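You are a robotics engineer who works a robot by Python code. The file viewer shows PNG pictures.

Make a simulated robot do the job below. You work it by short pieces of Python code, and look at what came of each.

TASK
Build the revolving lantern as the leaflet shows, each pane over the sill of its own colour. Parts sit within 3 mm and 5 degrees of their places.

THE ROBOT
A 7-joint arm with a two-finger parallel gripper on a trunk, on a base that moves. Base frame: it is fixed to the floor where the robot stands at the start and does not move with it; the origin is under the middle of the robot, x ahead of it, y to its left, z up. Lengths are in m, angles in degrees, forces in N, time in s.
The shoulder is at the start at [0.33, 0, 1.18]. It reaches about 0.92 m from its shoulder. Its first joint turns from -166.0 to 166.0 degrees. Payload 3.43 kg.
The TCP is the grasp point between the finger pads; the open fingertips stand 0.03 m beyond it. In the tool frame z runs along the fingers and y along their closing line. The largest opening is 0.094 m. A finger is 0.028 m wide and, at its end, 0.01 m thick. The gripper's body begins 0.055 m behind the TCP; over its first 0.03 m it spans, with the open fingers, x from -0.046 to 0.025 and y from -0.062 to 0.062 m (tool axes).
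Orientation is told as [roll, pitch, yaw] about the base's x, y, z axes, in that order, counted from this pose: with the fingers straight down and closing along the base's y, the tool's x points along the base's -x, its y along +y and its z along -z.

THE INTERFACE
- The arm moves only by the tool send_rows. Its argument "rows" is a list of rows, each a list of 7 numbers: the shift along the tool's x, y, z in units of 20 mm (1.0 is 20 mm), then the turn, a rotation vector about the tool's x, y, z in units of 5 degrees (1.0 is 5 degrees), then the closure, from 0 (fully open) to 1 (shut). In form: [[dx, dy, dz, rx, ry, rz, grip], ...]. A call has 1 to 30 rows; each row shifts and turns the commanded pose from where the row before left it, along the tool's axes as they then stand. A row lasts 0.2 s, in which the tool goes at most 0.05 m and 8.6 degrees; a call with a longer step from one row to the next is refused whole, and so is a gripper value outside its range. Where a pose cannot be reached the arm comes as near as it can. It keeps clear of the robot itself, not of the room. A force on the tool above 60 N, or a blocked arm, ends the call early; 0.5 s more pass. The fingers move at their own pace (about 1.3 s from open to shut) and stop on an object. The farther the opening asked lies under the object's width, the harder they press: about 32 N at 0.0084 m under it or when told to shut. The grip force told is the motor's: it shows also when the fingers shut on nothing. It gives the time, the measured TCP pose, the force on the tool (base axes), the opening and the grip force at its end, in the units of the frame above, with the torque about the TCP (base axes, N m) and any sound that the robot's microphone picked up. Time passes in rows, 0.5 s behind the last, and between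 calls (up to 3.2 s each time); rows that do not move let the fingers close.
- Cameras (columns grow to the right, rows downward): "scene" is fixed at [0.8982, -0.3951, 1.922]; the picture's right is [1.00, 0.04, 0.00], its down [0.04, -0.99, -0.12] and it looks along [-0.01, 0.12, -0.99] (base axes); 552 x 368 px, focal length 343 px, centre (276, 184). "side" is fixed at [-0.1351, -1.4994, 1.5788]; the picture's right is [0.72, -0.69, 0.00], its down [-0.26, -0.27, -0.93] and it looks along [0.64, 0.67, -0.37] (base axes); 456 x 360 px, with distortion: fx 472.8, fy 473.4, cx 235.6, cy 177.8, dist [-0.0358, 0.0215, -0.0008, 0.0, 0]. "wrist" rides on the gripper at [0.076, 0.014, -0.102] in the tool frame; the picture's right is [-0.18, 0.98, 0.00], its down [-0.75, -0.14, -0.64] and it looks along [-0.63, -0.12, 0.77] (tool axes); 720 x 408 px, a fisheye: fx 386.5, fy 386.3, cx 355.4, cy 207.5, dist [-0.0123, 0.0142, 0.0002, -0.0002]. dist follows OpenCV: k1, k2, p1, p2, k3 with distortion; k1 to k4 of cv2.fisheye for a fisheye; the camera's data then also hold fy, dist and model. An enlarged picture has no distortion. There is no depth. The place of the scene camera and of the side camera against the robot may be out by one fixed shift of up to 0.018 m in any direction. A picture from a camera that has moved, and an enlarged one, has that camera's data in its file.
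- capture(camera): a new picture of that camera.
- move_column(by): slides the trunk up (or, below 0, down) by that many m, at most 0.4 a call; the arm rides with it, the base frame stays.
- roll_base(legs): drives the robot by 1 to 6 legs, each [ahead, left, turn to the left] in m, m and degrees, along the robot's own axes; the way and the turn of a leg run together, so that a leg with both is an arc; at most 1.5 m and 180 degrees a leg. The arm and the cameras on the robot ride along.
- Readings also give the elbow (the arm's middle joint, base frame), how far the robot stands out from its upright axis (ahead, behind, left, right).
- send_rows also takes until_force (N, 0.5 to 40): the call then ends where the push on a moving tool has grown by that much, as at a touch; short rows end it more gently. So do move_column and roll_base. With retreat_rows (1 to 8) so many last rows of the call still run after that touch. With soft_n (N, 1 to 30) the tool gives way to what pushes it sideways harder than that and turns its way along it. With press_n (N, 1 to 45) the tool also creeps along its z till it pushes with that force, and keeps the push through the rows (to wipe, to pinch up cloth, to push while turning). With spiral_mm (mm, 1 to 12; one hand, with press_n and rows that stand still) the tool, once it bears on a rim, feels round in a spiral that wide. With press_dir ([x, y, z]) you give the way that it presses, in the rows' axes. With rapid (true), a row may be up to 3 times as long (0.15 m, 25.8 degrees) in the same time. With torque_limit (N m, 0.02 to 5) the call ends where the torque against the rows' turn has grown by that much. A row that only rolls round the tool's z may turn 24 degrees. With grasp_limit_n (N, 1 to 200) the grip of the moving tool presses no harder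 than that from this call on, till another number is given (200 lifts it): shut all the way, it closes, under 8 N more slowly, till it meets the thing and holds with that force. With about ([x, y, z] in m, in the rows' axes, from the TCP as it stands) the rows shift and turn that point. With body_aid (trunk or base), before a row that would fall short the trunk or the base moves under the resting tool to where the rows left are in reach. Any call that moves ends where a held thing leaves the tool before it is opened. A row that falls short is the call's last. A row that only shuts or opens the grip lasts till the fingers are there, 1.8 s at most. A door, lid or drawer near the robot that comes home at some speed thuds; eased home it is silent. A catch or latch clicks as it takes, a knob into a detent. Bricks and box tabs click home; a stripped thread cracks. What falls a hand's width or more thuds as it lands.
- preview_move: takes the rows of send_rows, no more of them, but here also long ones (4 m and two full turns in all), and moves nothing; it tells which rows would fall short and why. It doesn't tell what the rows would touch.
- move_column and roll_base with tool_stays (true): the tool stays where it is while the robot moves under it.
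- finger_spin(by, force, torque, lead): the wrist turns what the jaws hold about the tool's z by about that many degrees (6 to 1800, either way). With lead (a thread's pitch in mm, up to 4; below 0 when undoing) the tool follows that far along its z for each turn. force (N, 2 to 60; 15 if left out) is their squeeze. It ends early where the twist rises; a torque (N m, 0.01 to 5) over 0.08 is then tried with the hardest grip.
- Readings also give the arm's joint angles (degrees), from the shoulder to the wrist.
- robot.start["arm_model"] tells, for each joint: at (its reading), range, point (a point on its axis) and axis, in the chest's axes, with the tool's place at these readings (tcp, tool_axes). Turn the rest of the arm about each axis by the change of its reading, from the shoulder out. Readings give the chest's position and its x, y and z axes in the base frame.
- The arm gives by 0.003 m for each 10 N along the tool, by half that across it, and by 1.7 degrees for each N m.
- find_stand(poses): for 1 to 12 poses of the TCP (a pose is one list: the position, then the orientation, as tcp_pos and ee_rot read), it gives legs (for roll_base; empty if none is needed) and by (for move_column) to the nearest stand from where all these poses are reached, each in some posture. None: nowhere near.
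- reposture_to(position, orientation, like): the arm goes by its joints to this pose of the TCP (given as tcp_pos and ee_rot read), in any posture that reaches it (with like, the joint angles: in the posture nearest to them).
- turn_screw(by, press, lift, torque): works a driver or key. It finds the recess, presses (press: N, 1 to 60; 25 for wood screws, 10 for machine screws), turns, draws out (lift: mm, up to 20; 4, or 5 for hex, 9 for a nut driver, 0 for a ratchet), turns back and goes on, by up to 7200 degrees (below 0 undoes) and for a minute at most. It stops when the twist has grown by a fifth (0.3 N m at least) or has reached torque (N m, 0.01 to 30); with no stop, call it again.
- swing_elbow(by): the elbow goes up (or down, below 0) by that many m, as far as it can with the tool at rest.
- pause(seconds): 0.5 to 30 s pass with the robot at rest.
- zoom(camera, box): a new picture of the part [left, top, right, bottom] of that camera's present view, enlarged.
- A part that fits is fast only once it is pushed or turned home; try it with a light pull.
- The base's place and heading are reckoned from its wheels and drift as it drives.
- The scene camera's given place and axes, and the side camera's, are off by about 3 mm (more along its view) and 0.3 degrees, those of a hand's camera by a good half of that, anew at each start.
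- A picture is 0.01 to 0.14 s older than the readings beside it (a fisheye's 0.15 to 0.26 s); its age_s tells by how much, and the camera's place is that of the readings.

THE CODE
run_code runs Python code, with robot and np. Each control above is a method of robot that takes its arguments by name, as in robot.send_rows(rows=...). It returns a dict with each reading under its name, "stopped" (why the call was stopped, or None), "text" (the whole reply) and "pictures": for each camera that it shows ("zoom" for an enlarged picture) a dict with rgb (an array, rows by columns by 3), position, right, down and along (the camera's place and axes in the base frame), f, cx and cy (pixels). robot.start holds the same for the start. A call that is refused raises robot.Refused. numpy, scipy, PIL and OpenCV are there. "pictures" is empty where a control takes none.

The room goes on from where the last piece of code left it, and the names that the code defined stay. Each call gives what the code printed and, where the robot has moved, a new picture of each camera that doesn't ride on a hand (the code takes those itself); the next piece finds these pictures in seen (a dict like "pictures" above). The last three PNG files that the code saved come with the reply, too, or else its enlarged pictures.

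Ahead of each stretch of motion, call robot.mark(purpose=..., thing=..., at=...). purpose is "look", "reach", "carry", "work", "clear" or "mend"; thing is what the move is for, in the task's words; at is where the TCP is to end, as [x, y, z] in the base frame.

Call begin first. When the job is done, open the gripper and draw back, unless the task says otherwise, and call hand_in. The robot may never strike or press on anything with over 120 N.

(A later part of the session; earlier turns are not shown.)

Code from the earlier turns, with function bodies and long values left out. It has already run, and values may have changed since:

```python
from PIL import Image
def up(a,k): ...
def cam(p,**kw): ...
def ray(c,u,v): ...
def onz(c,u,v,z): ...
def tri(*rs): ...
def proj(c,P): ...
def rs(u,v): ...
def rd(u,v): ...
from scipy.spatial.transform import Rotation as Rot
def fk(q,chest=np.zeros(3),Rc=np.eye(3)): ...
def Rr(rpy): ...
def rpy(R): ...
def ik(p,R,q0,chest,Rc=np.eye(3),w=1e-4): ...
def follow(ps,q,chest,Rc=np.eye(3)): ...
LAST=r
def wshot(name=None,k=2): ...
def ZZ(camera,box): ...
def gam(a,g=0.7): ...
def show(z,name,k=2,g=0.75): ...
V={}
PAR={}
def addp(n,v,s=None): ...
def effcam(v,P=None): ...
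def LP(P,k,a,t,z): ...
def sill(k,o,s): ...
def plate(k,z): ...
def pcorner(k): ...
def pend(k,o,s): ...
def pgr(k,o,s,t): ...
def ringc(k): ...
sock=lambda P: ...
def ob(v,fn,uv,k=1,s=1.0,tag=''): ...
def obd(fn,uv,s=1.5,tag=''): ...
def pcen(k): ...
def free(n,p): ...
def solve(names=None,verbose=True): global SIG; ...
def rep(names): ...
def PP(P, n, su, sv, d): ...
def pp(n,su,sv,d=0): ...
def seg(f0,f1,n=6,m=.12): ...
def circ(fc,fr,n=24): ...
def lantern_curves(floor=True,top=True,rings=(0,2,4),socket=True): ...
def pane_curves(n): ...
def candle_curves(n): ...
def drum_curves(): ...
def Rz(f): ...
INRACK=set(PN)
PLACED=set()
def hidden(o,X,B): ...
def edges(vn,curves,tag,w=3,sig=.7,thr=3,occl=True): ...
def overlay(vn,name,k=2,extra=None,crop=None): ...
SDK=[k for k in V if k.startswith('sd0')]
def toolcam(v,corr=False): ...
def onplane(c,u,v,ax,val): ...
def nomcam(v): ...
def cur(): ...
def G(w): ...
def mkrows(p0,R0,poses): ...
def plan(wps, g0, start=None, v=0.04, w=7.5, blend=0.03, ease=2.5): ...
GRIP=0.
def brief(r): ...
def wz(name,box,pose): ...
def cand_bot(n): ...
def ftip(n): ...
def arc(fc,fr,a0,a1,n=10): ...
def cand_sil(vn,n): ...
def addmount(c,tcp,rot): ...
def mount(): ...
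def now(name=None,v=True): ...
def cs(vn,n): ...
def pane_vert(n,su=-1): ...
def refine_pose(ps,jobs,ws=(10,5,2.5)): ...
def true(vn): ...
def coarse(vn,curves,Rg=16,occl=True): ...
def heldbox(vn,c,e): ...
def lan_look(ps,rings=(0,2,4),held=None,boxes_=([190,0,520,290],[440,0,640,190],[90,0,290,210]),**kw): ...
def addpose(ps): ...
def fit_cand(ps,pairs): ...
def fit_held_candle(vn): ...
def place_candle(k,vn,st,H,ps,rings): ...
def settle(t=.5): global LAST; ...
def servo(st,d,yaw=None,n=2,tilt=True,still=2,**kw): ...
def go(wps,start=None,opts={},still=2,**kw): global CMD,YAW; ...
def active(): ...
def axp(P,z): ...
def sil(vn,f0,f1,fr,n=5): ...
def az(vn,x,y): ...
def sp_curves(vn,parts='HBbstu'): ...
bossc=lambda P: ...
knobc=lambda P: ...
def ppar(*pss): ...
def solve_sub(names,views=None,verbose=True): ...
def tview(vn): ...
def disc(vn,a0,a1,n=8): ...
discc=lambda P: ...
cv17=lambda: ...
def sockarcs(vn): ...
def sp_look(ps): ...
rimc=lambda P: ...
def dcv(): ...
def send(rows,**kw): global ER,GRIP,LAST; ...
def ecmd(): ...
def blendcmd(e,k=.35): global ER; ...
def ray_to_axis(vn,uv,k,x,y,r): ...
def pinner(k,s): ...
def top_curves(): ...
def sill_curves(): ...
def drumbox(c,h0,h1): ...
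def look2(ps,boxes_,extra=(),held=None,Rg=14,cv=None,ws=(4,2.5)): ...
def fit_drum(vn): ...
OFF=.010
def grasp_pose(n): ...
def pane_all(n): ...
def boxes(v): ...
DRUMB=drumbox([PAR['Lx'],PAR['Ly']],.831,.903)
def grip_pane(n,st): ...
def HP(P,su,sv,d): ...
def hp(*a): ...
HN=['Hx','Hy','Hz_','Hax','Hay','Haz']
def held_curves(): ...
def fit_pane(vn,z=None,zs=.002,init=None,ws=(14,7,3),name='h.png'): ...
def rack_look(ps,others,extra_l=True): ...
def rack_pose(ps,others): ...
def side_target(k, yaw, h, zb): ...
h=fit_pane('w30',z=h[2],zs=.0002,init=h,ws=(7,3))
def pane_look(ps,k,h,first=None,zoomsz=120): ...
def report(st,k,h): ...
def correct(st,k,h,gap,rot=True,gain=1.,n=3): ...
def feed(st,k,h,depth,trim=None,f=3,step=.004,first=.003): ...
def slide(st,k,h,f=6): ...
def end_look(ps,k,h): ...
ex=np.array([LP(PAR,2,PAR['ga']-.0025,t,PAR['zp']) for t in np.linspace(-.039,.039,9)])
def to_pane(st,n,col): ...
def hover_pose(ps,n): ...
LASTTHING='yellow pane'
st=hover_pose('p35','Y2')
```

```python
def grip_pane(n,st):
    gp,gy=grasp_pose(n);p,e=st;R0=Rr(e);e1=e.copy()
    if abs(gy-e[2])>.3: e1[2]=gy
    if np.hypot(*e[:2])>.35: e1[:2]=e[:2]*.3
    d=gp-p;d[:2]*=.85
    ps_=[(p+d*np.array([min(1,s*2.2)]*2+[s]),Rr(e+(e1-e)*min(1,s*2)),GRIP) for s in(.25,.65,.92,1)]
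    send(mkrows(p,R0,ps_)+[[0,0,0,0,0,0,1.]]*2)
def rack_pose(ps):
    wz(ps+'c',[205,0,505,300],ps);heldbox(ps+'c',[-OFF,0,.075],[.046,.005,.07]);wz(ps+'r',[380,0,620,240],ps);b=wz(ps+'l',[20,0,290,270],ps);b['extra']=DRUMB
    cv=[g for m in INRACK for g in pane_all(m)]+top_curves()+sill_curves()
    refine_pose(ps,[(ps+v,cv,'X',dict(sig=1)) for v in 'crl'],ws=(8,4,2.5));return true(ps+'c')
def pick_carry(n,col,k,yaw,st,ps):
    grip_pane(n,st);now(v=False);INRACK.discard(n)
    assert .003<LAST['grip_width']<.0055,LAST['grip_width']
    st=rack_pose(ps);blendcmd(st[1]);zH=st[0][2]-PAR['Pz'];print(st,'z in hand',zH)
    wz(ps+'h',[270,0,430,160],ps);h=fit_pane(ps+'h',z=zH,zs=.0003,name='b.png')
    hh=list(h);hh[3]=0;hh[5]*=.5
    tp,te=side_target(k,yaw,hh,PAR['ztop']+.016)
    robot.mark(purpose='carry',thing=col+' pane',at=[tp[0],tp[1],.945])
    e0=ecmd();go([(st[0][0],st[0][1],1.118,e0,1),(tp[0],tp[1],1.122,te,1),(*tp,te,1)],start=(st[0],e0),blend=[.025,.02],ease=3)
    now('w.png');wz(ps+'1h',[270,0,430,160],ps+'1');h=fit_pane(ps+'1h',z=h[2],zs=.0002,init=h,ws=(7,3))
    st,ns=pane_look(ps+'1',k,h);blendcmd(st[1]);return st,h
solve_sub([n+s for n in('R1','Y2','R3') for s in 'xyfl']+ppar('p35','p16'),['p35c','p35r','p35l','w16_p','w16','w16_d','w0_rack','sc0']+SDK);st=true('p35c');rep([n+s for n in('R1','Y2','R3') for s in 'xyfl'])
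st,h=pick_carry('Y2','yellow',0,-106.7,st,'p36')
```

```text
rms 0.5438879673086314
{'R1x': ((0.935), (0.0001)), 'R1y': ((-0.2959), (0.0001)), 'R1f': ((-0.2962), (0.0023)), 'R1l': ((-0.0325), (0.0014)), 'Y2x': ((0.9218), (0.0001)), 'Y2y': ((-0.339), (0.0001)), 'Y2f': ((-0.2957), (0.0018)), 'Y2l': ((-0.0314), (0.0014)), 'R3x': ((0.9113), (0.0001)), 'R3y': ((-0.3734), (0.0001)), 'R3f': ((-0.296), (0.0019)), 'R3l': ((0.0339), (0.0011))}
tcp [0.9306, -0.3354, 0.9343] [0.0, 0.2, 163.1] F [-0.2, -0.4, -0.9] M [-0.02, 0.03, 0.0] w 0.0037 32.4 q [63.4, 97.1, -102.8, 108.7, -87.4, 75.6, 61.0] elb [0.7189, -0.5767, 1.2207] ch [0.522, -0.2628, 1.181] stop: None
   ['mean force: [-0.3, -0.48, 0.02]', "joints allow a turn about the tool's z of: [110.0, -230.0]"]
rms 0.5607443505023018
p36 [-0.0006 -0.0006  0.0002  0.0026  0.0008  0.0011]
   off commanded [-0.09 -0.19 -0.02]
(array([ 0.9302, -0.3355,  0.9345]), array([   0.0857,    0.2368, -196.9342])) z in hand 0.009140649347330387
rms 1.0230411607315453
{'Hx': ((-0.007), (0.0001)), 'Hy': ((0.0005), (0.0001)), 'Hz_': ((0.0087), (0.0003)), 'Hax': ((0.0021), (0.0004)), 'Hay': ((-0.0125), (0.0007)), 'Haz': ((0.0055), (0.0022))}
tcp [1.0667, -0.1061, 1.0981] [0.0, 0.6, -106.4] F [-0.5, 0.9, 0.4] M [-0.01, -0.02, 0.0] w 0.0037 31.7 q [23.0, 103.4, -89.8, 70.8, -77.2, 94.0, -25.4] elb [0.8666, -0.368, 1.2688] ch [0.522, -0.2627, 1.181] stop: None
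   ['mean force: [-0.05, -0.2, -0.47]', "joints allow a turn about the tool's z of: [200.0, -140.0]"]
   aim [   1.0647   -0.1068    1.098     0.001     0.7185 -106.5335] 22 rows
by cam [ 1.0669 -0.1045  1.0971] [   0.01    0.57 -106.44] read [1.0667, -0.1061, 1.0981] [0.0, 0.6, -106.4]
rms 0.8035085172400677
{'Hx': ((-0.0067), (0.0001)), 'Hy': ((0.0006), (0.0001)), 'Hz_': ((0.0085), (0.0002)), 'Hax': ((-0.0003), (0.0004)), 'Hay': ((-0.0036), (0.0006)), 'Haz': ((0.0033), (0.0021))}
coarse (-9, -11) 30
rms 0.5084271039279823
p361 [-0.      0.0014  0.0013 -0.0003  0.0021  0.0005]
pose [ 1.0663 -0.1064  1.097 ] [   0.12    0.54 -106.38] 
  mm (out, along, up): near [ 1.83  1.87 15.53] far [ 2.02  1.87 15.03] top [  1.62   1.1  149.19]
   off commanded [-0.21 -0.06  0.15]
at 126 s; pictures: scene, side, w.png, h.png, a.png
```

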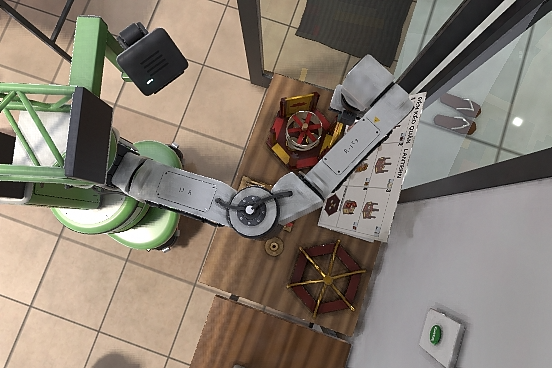

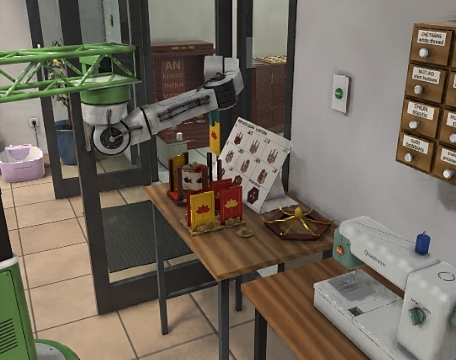

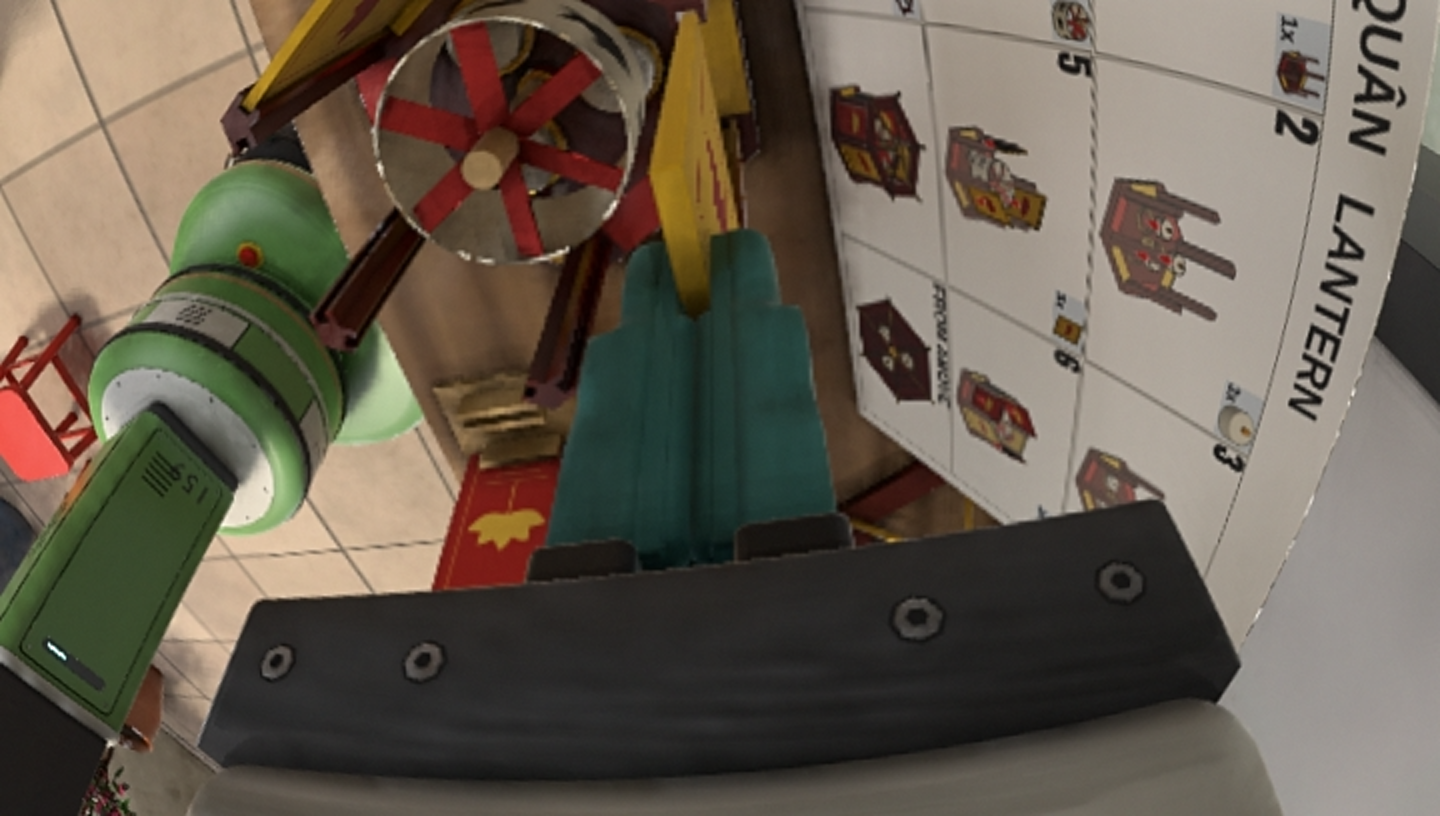

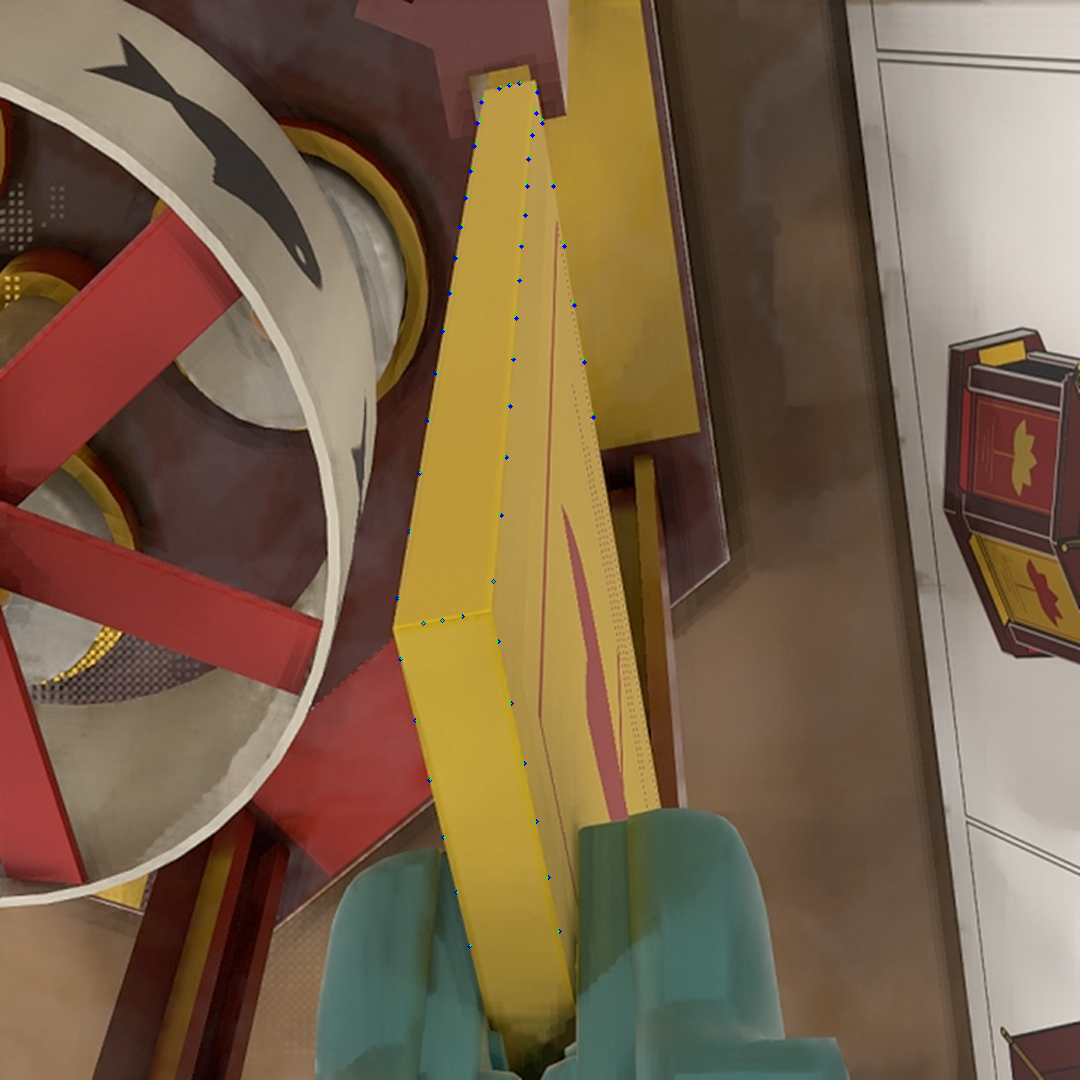

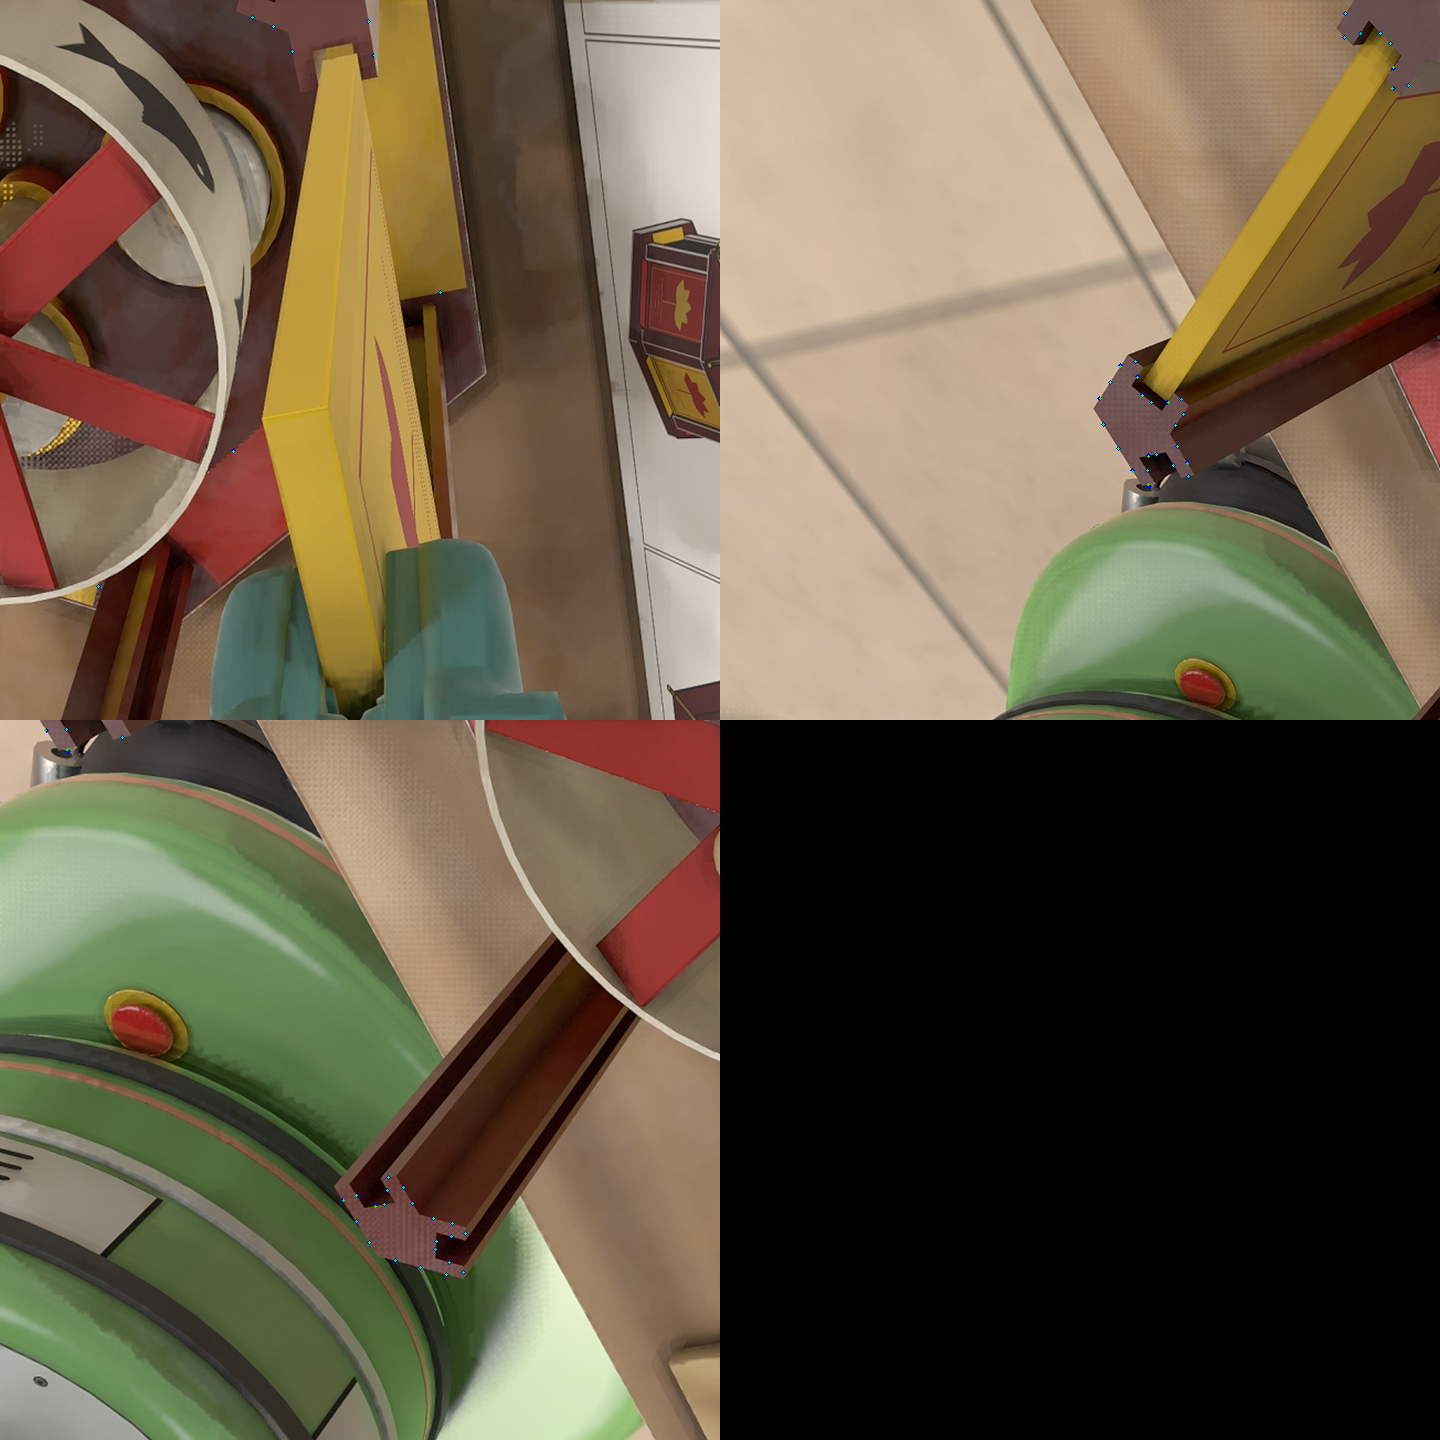

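```python
def correct(st,k,h,gap,gain=.6,n=3):
    P=dict(PAR);P.update(zip(HN,h));p,e=st;R0=Rr(e);B=p+R0@HP(P,0,0,1)
    tp,te=side_target(k,e[2],h,PAR['ztop']+gap);dv=Rot.from_matrix(Rr(te)@R0.T).as_rotvec()
    if np.hypot(*dv[:2])<np.radians(.28): dv[:2]=0
    if abs(dv[2])<np.radians(.3): dv[2]=0
    dv*=.5
    R1=Rot.from_rotvec(dv).as_matrix()@R0;T=LP(PAR,k,PAR['ga'],0,PAR['ztop']+gap);d=T-B;d[:2]*=gain
    p1=B+d-R1@HP(P,0,0,1);print('shift mm',(d*1000).round(2),'turn',np.degrees(dv).round(2))
    ps_=[(p+(p1-p)*s,Rot.from_rotvec(dv*s).as_matrix()@R0,GRIP) for s in np.linspace(0,1,n+1)[1:]]
    send(mkrows(p,R0,ps_)+[[0,0,0,0,0,0,GRIP]]*2)
correct(st,0,h,.008);st,ns=pane_look('p37',0,h)
```

```text
shift mm [-1.43 -0.74 -7.28] turn [-0.14  0.11  0.  ]
tcp [1.0638, -0.1067, 1.0915] [0.0, 0.7, -106.5] F [0.5, 0.1, -0.4] M [-0.01, 0.0, -0.01] w 0.0037 32.2 q [23.5, 102.9, -90.0, 71.9, -77.5, 93.4, -24.8] elb [0.867, -0.3747, 1.2643] ch [0.522, -0.2627, 1.181] stop: None
   ['mean force: [0.06, 0.34, -0.27]', "joints allow a turn about the tool's z of: [200.0, -140.0]"]
coarse (6, 8) 29
rms 0.35117291874735407
p37 [ 0.     -0.0005 -0.0014  0.0014  0.0001  0.0004]
pose [ 1.0641 -0.1076  1.0905] [   0.11    0.58 -106.46] 
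  mm (out, along, up): near [0.1  0.17 9.04] far [0.17 0.18 8.47] top [ -0.14  -0.7  142.66]
at 127 s; pictures: scene, side, a.png
```

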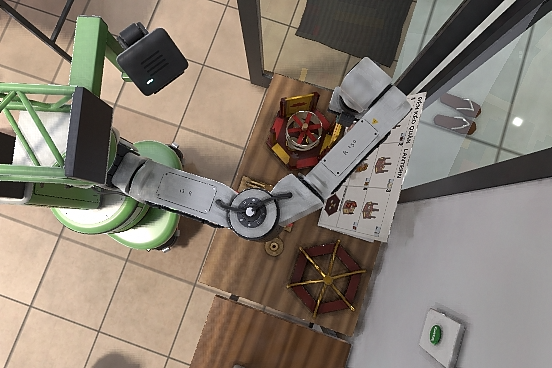

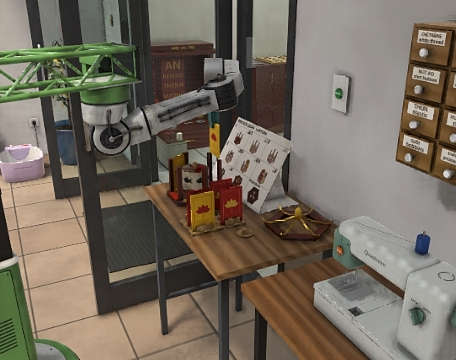

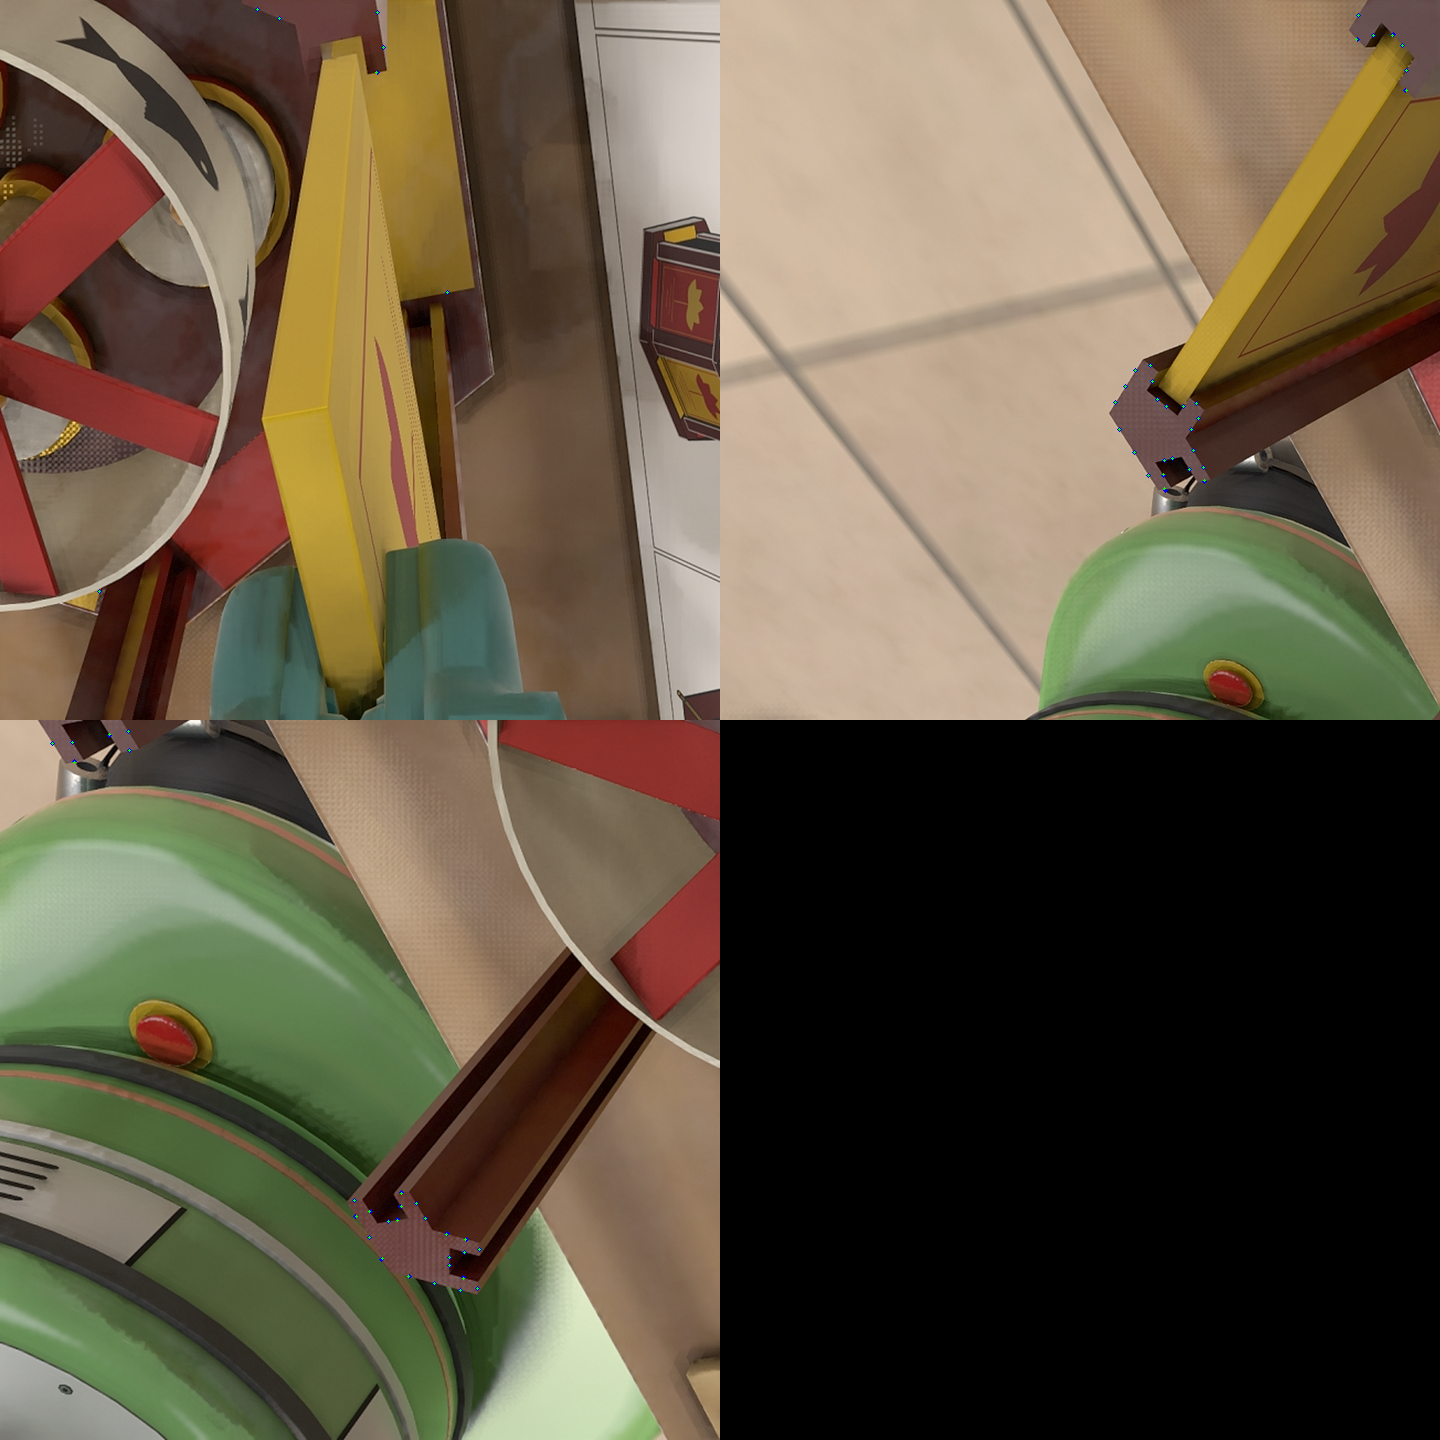

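```python
def insert(st,k,h,col,f=5):
    o=report(st,k,h);blendcmd(st[1],.35);p=st[0];R0=Rr(ecmd());Rk=Rz(PAR['Lphi']+k*np.pi/3)
    b=(o[0]+o[1])/2;t0=-Rk@np.array([b[0],b[1],0])/1000*.5;m=(b+o[2])/2;t1=-Rk@np.array([m[0],m[1],0])/1000*.7
    tot=b[2]/1000+.1354+.004;zs=np.r_[.002,.0045,.008,.012,np.linspace(.017,tot,26)]
    robot.mark(purpose='work',thing=col+' pane',at=[p[0],p[1],p[2]-tot+.004])
    r=send(mkrows(p,R0,[(p+t0*min(1,z/.004)+(t1-t0)*min(1,z/.07)+[0,0,-z],R0,GRIP) for z in zs]),until_force=f);settle();return r
r=insert(st,0,h,'yellow');st=end_look('p38',0,h)
```

```text
pose [ 1.0641 -0.1076  1.0905] [   0.11    0.58 -106.46] 
  mm (out, along, up): near [0.1  0.17 9.04] far [0.17 0.18 8.47] top [ -0.14  -0.7  142.66]
   off commanded [ 0.05 -0.15  0.02]
tcp [1.0649, -0.1059, 0.9474] [0.0, 0.7, -106.5] F [0.9, -0.1, 0.4] M [-0.04, -0.03, 0.03] w 0.0037 32.1 q [23.5, 91.9, -97.8, 74.4, -85.9, 82.5, -23.1] elb [0.8743, -0.3775, 1.1911] ch [0.522, -0.2628, 1.1809] stop: stopped in row 30: the force on the tool changed by as much as was asked; the commanded pose now lies on the row's line, as far along as the tool got
   ["joints allow a turn about the tool's z of: [190.0, -140.0]", "stopped in row 30: the force on the tool changed by as much as was asked; the commanded pose now lies on the row's line, as far along as the tool got"]
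tcp [1.0647, -0.1059, 0.9474] [0.0, 0.7, -106.5] F [0.2, 0.2, 1.1] M [0.03, -0.02, 0.0] w 0.0037 31.4 q [23.5, 91.9, -97.8, 74.5, -85.9, 82.4, -23.1] elb [0.8743, -0.3775, 1.1911] ch [0.522, -0.2627, 1.181] stop: None
   ['mean force: [0.46, 0.05, 0.65]']
coarse (5, -9) 20
rms 0.27456410605840104
p38 [-0.0005  0.0008  0.0005  0.0002 -0.0006 -0.0001]
pose [ 1.0641 -0.1071  0.9465] [   0.09    0.58 -106.43] 
  mm (out, along, up): near [  -0.02    0.7  -134.91] far [   0.08    0.7  -135.47] top [-0.22 -0.17 -1.28]
at 135 s; pictures: scene, side, w.png, a.png
```

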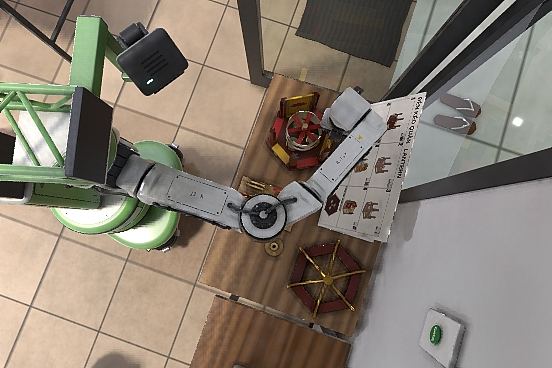

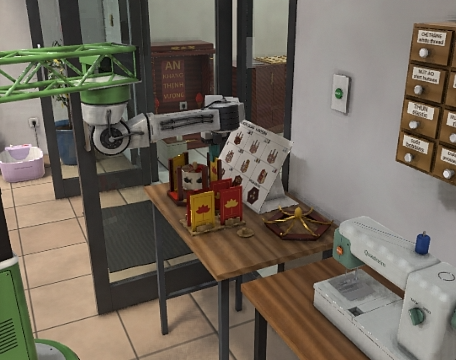

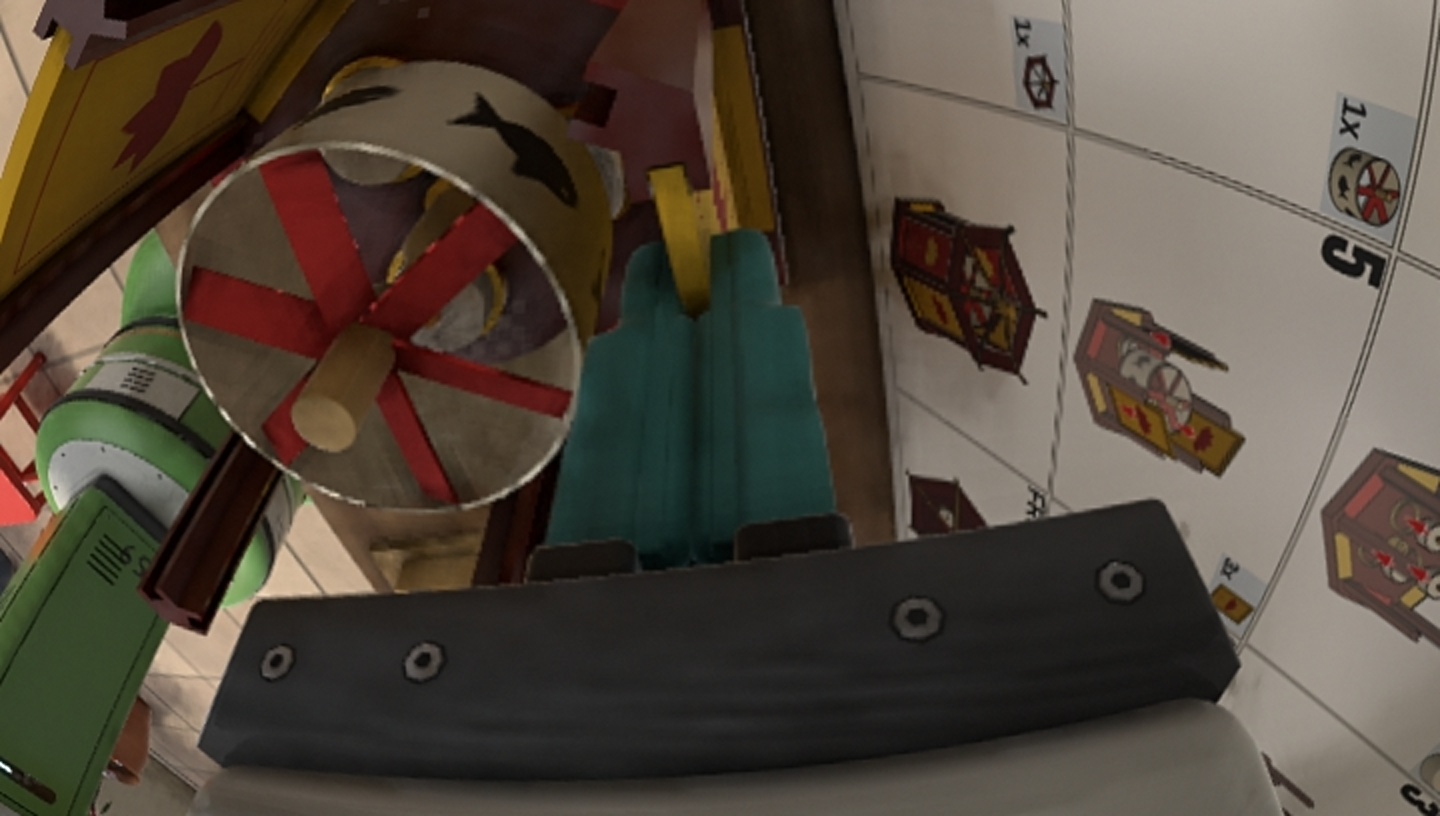

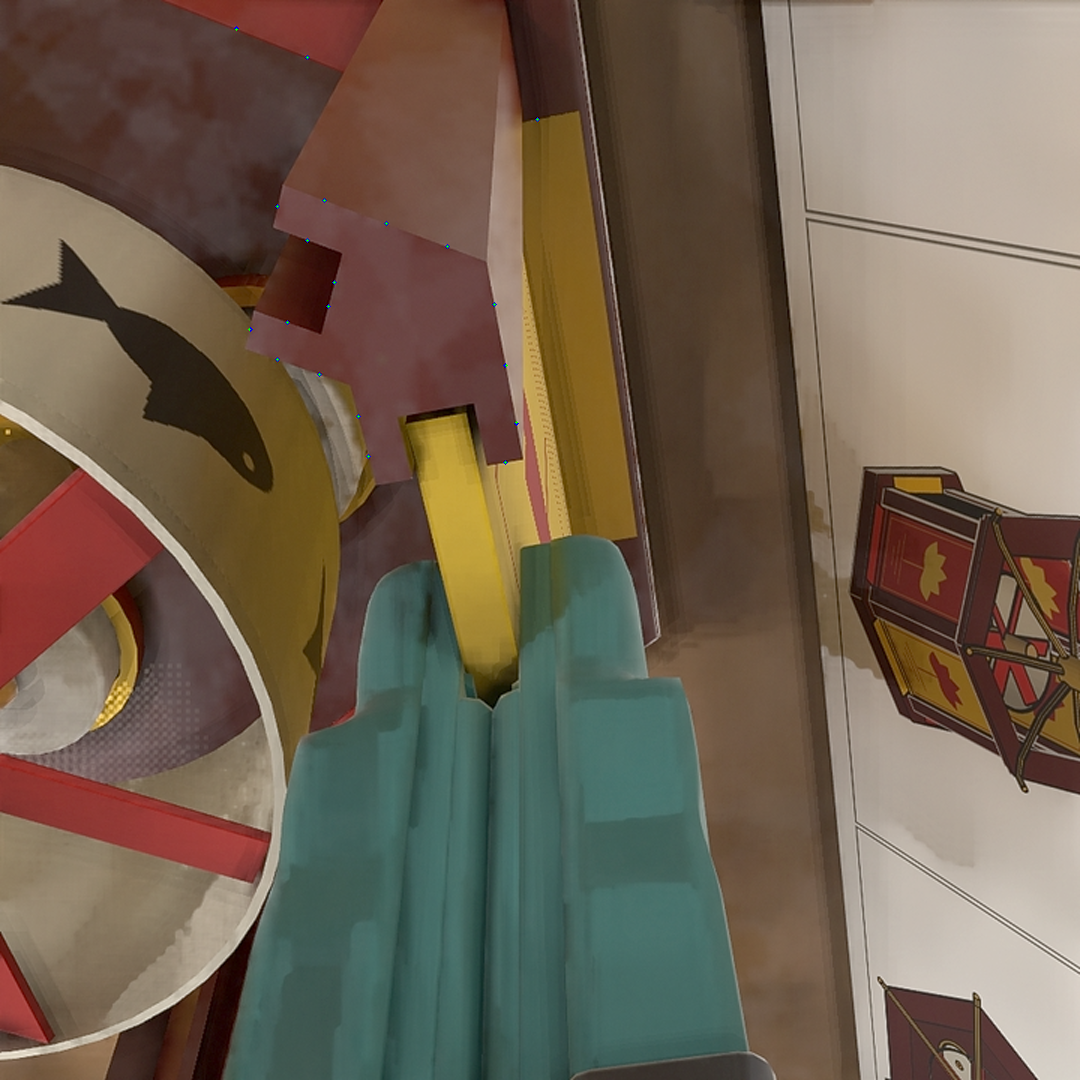

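```python
PLACED.add(0);blendcmd(st[1])
a=ZZ('wrist',[425,85,545,205])['rgb'];b=ZZ('wrist',[525,135,635,245])['rgb']
Image.fromarray(np.hstack([np.rot90(a,1),np.rot90(b,1)])).save('c.png')
to_pane(st,'Y3','yellow');st=hover_pose('p39','Y3')
```

```text
off commanded [ 0.03 -0.09  0.04]
tcp [1.065, -0.106, 0.9469] [0.0, 0.6, -106.5] F [-0.1, 0.6, 0.6] M [0.03, 0.0, -0.02] w 0.0221 0.1 q [23.5, 91.9, -97.8, 74.4, -85.9, 82.4, -23.1] elb [0.8759, -0.3791, 1.1897] ch [0.522, -0.2628, 1.181] stop: None
   ['mean force: [0.07, 0.21, 0.32]', "joints allow a turn about the tool's z of: [190.0, -140.0]"]
tcp [0.8154, -0.3479, 0.9659] [0.0, -0.1, 162.8] F [0.3, -0.3, 0.4] M [-0.01, 0.01, -0.01] w 0.0261 0.1 q [77.9, 100.8, -98.3, 130.0, -86.8, 76.9, 68.0] elb [0.6348, -0.6129, 1.2455] ch [0.5218, -0.2628, 1.18] stop: None
   ['mean force: [0.1, -0.32, -0.55]', "joints allow a turn about the tool's z of: [100.0, -240.0]"]
   aim [   0.8148   -0.3473    0.966     0.        0.     -196.9486] 18 rows
coarse (1, -3) 67
rms 0.4875412386733967
   off commanded [-0.03  0.22 -0.26]
(array([ 0.8149, -0.3467,  0.9662]), array([   0.0975,   -0.2047, -197.2057])) to grasp [-0.0002 -0.0006 -0.0329]
at 139 s; pictures: scene, side, c.png, w.png, a.png
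```

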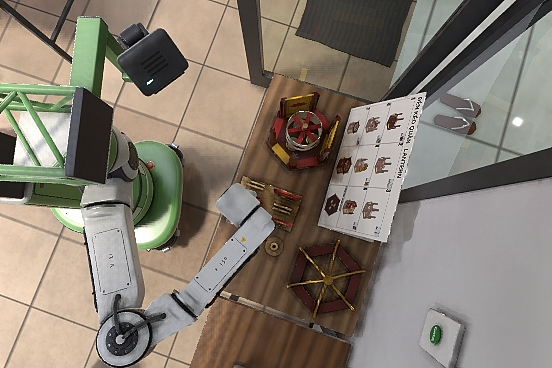

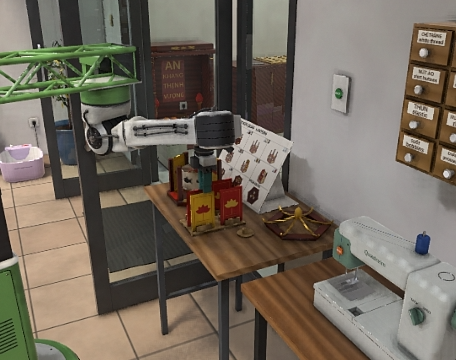

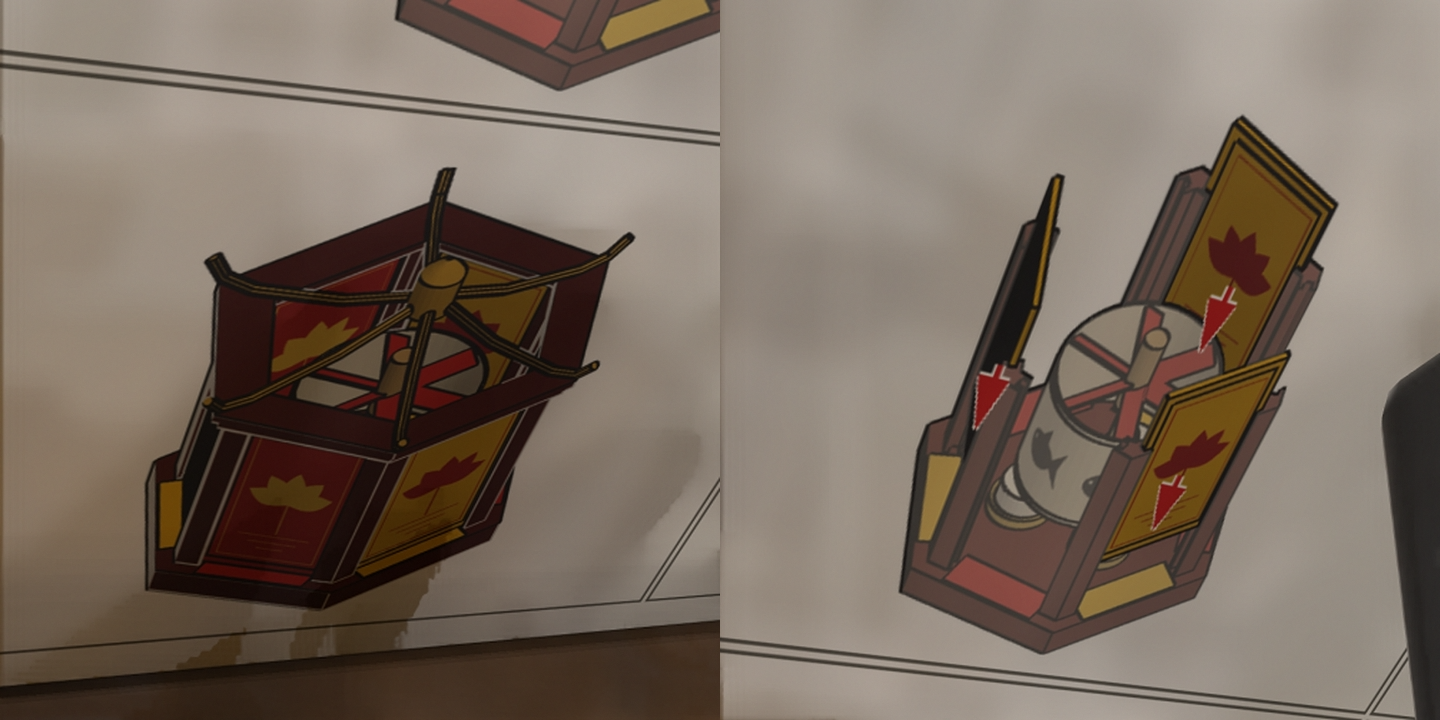

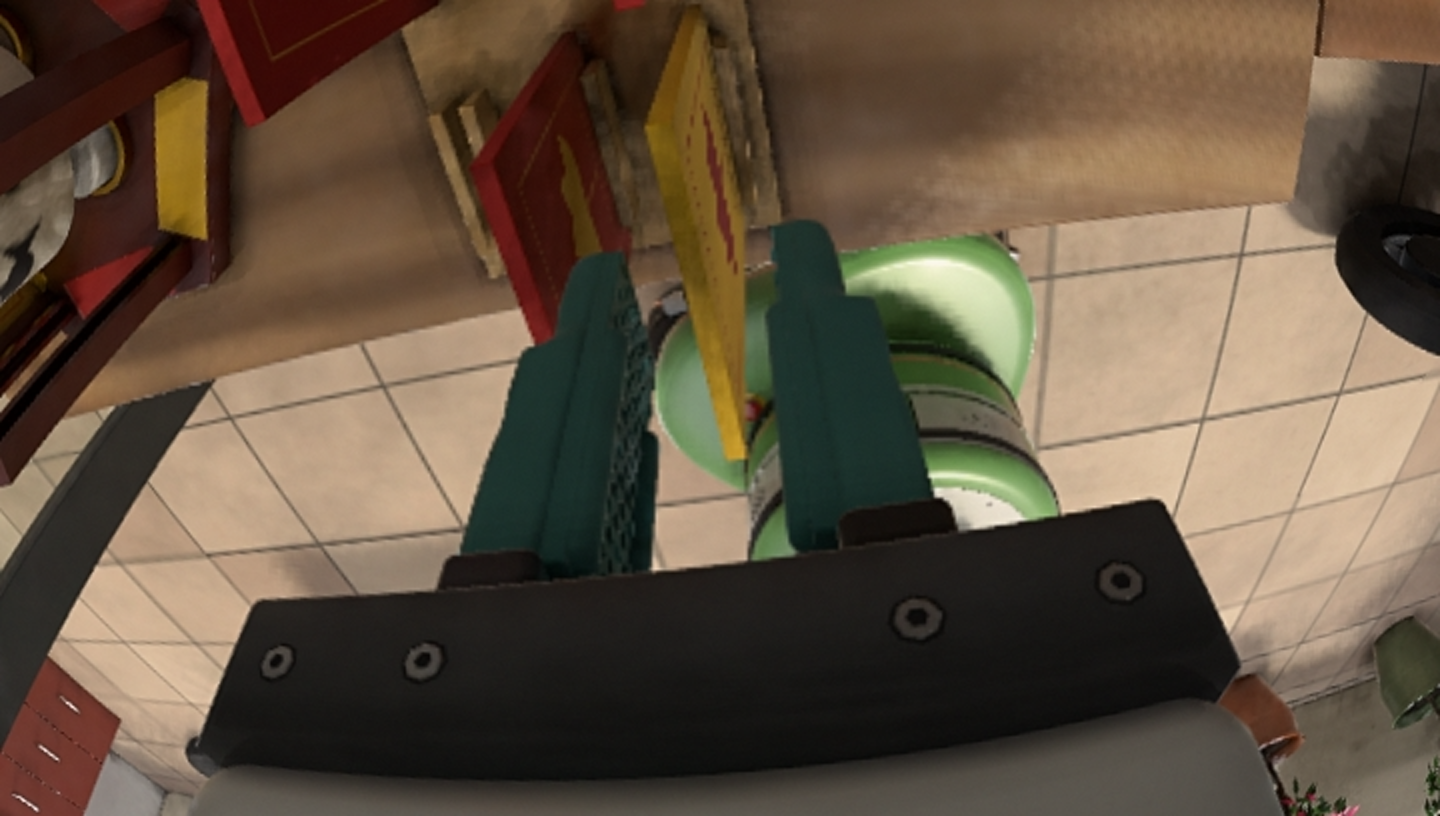

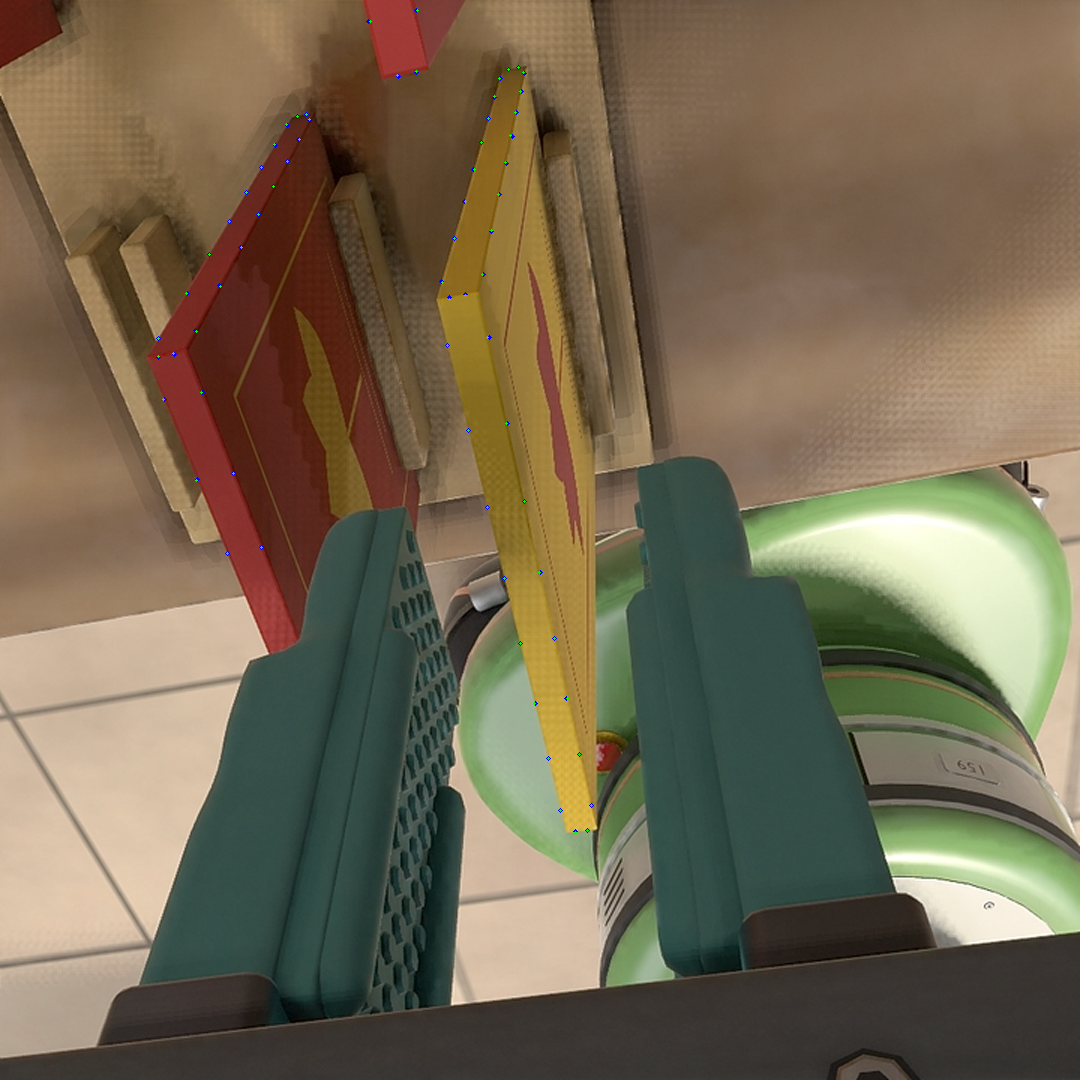

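```python
st,h=pick_carry('Y3','yellow',4,-226.7,st,'p40')
```

```text
tcp [0.8151, -0.3473, 0.9344] [0.1, -0.1, 162.9] F [-0.6, 0.0, 0.6] M [-0.07, 0.06, 0.04] w 0.0039 32.1 q [76.7, 98.2, -102.6, 129.4, -91.5, 75.4, 68.9] elb [0.6426, -0.6128, 1.2246] ch [0.5218, -0.2628, 1.18] stop: None
   ['mean force: [-0.4, -0.16, 0.24]', "joints allow a turn about the tool's z of: [100.0, -240.0]"]
rms 0.5212086720006163
p40 [-0.0012  0.0006 -0.001   0.0003  0.0008  0.0017]
   off commanded [-0.13  0.2  -0.06]
(array([ 0.8155, -0.3469,  0.9346]), array([   0.216 ,   -0.2267, -197.1   ])) z in hand 0.00925042812593746
rms 0.545513332465689
{'Hx': ((-0.0101), (0.0001)), 'Hy': ((0.0006), (0.0001)), 'Hz_': ((0.0089), (0.0003)), 'Hax': ((-0.0035), (0.0004)), 'Hay': ((0.0029), (0.0007)), 'Haz': ((0.0002), (0.0021))}
tcp [0.9223, -0.1551, 1.0965] [0.2, -0.1, 133.3] F [-0.2, 0.5, -0.2] M [0.04, 0.02, -0.03] w 0.0039 32.0 q [41.0, 108.1, -86.3, 106.0, -71.5, 88.6, 112.0] elb [0.811, -0.4686, 1.2989] ch [0.5214, -0.2627, 1.1814] stop: None
   ['mean force: [0.05, -0.27, -0.31]', "joints allow a turn about the tool's z of: [60.0, -280.0]"]
   aim [   0.9223   -0.1556    1.098    -0.       -0.1655 -226.6846] 15 rows
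by cam [ 0.9222 -0.1559  1.0974] [   0.14   -0.09 -226.71] read [0.9223, -0.1551, 1.0965] [0.2, -0.1, 133.3]
rms 0.6130661121820258
{'Hx': ((-0.01), (0.0001)), 'Hy': ((0.0007), (0.0001)), 'Hz_': ((0.0088), (0.0002)), 'Hax': ((-0.0003), (0.0004)), 'Hay': ((0.0023), (0.0007)), 'Haz': ((0.0006), (0.0021))}
coarse (4, 1) 30
rms 0.25831409221258206
p401 [-0.001   0.0001  0.0002  0.0008 -0.0002  0.0016]
pose [ 0.9231 -0.1552  1.0972] [   0.19   -0.05 -226.78] 
  mm (out, along, up): near [-0.15  0.61 15.34] far [-0.34  0.61 15.21] top [ -0.75   0.42 149.18]
   off commanded [-0.21  0.07 -0.1 ]
at 145 s; pictures: scene, side, w.png, h.png, a.png
```

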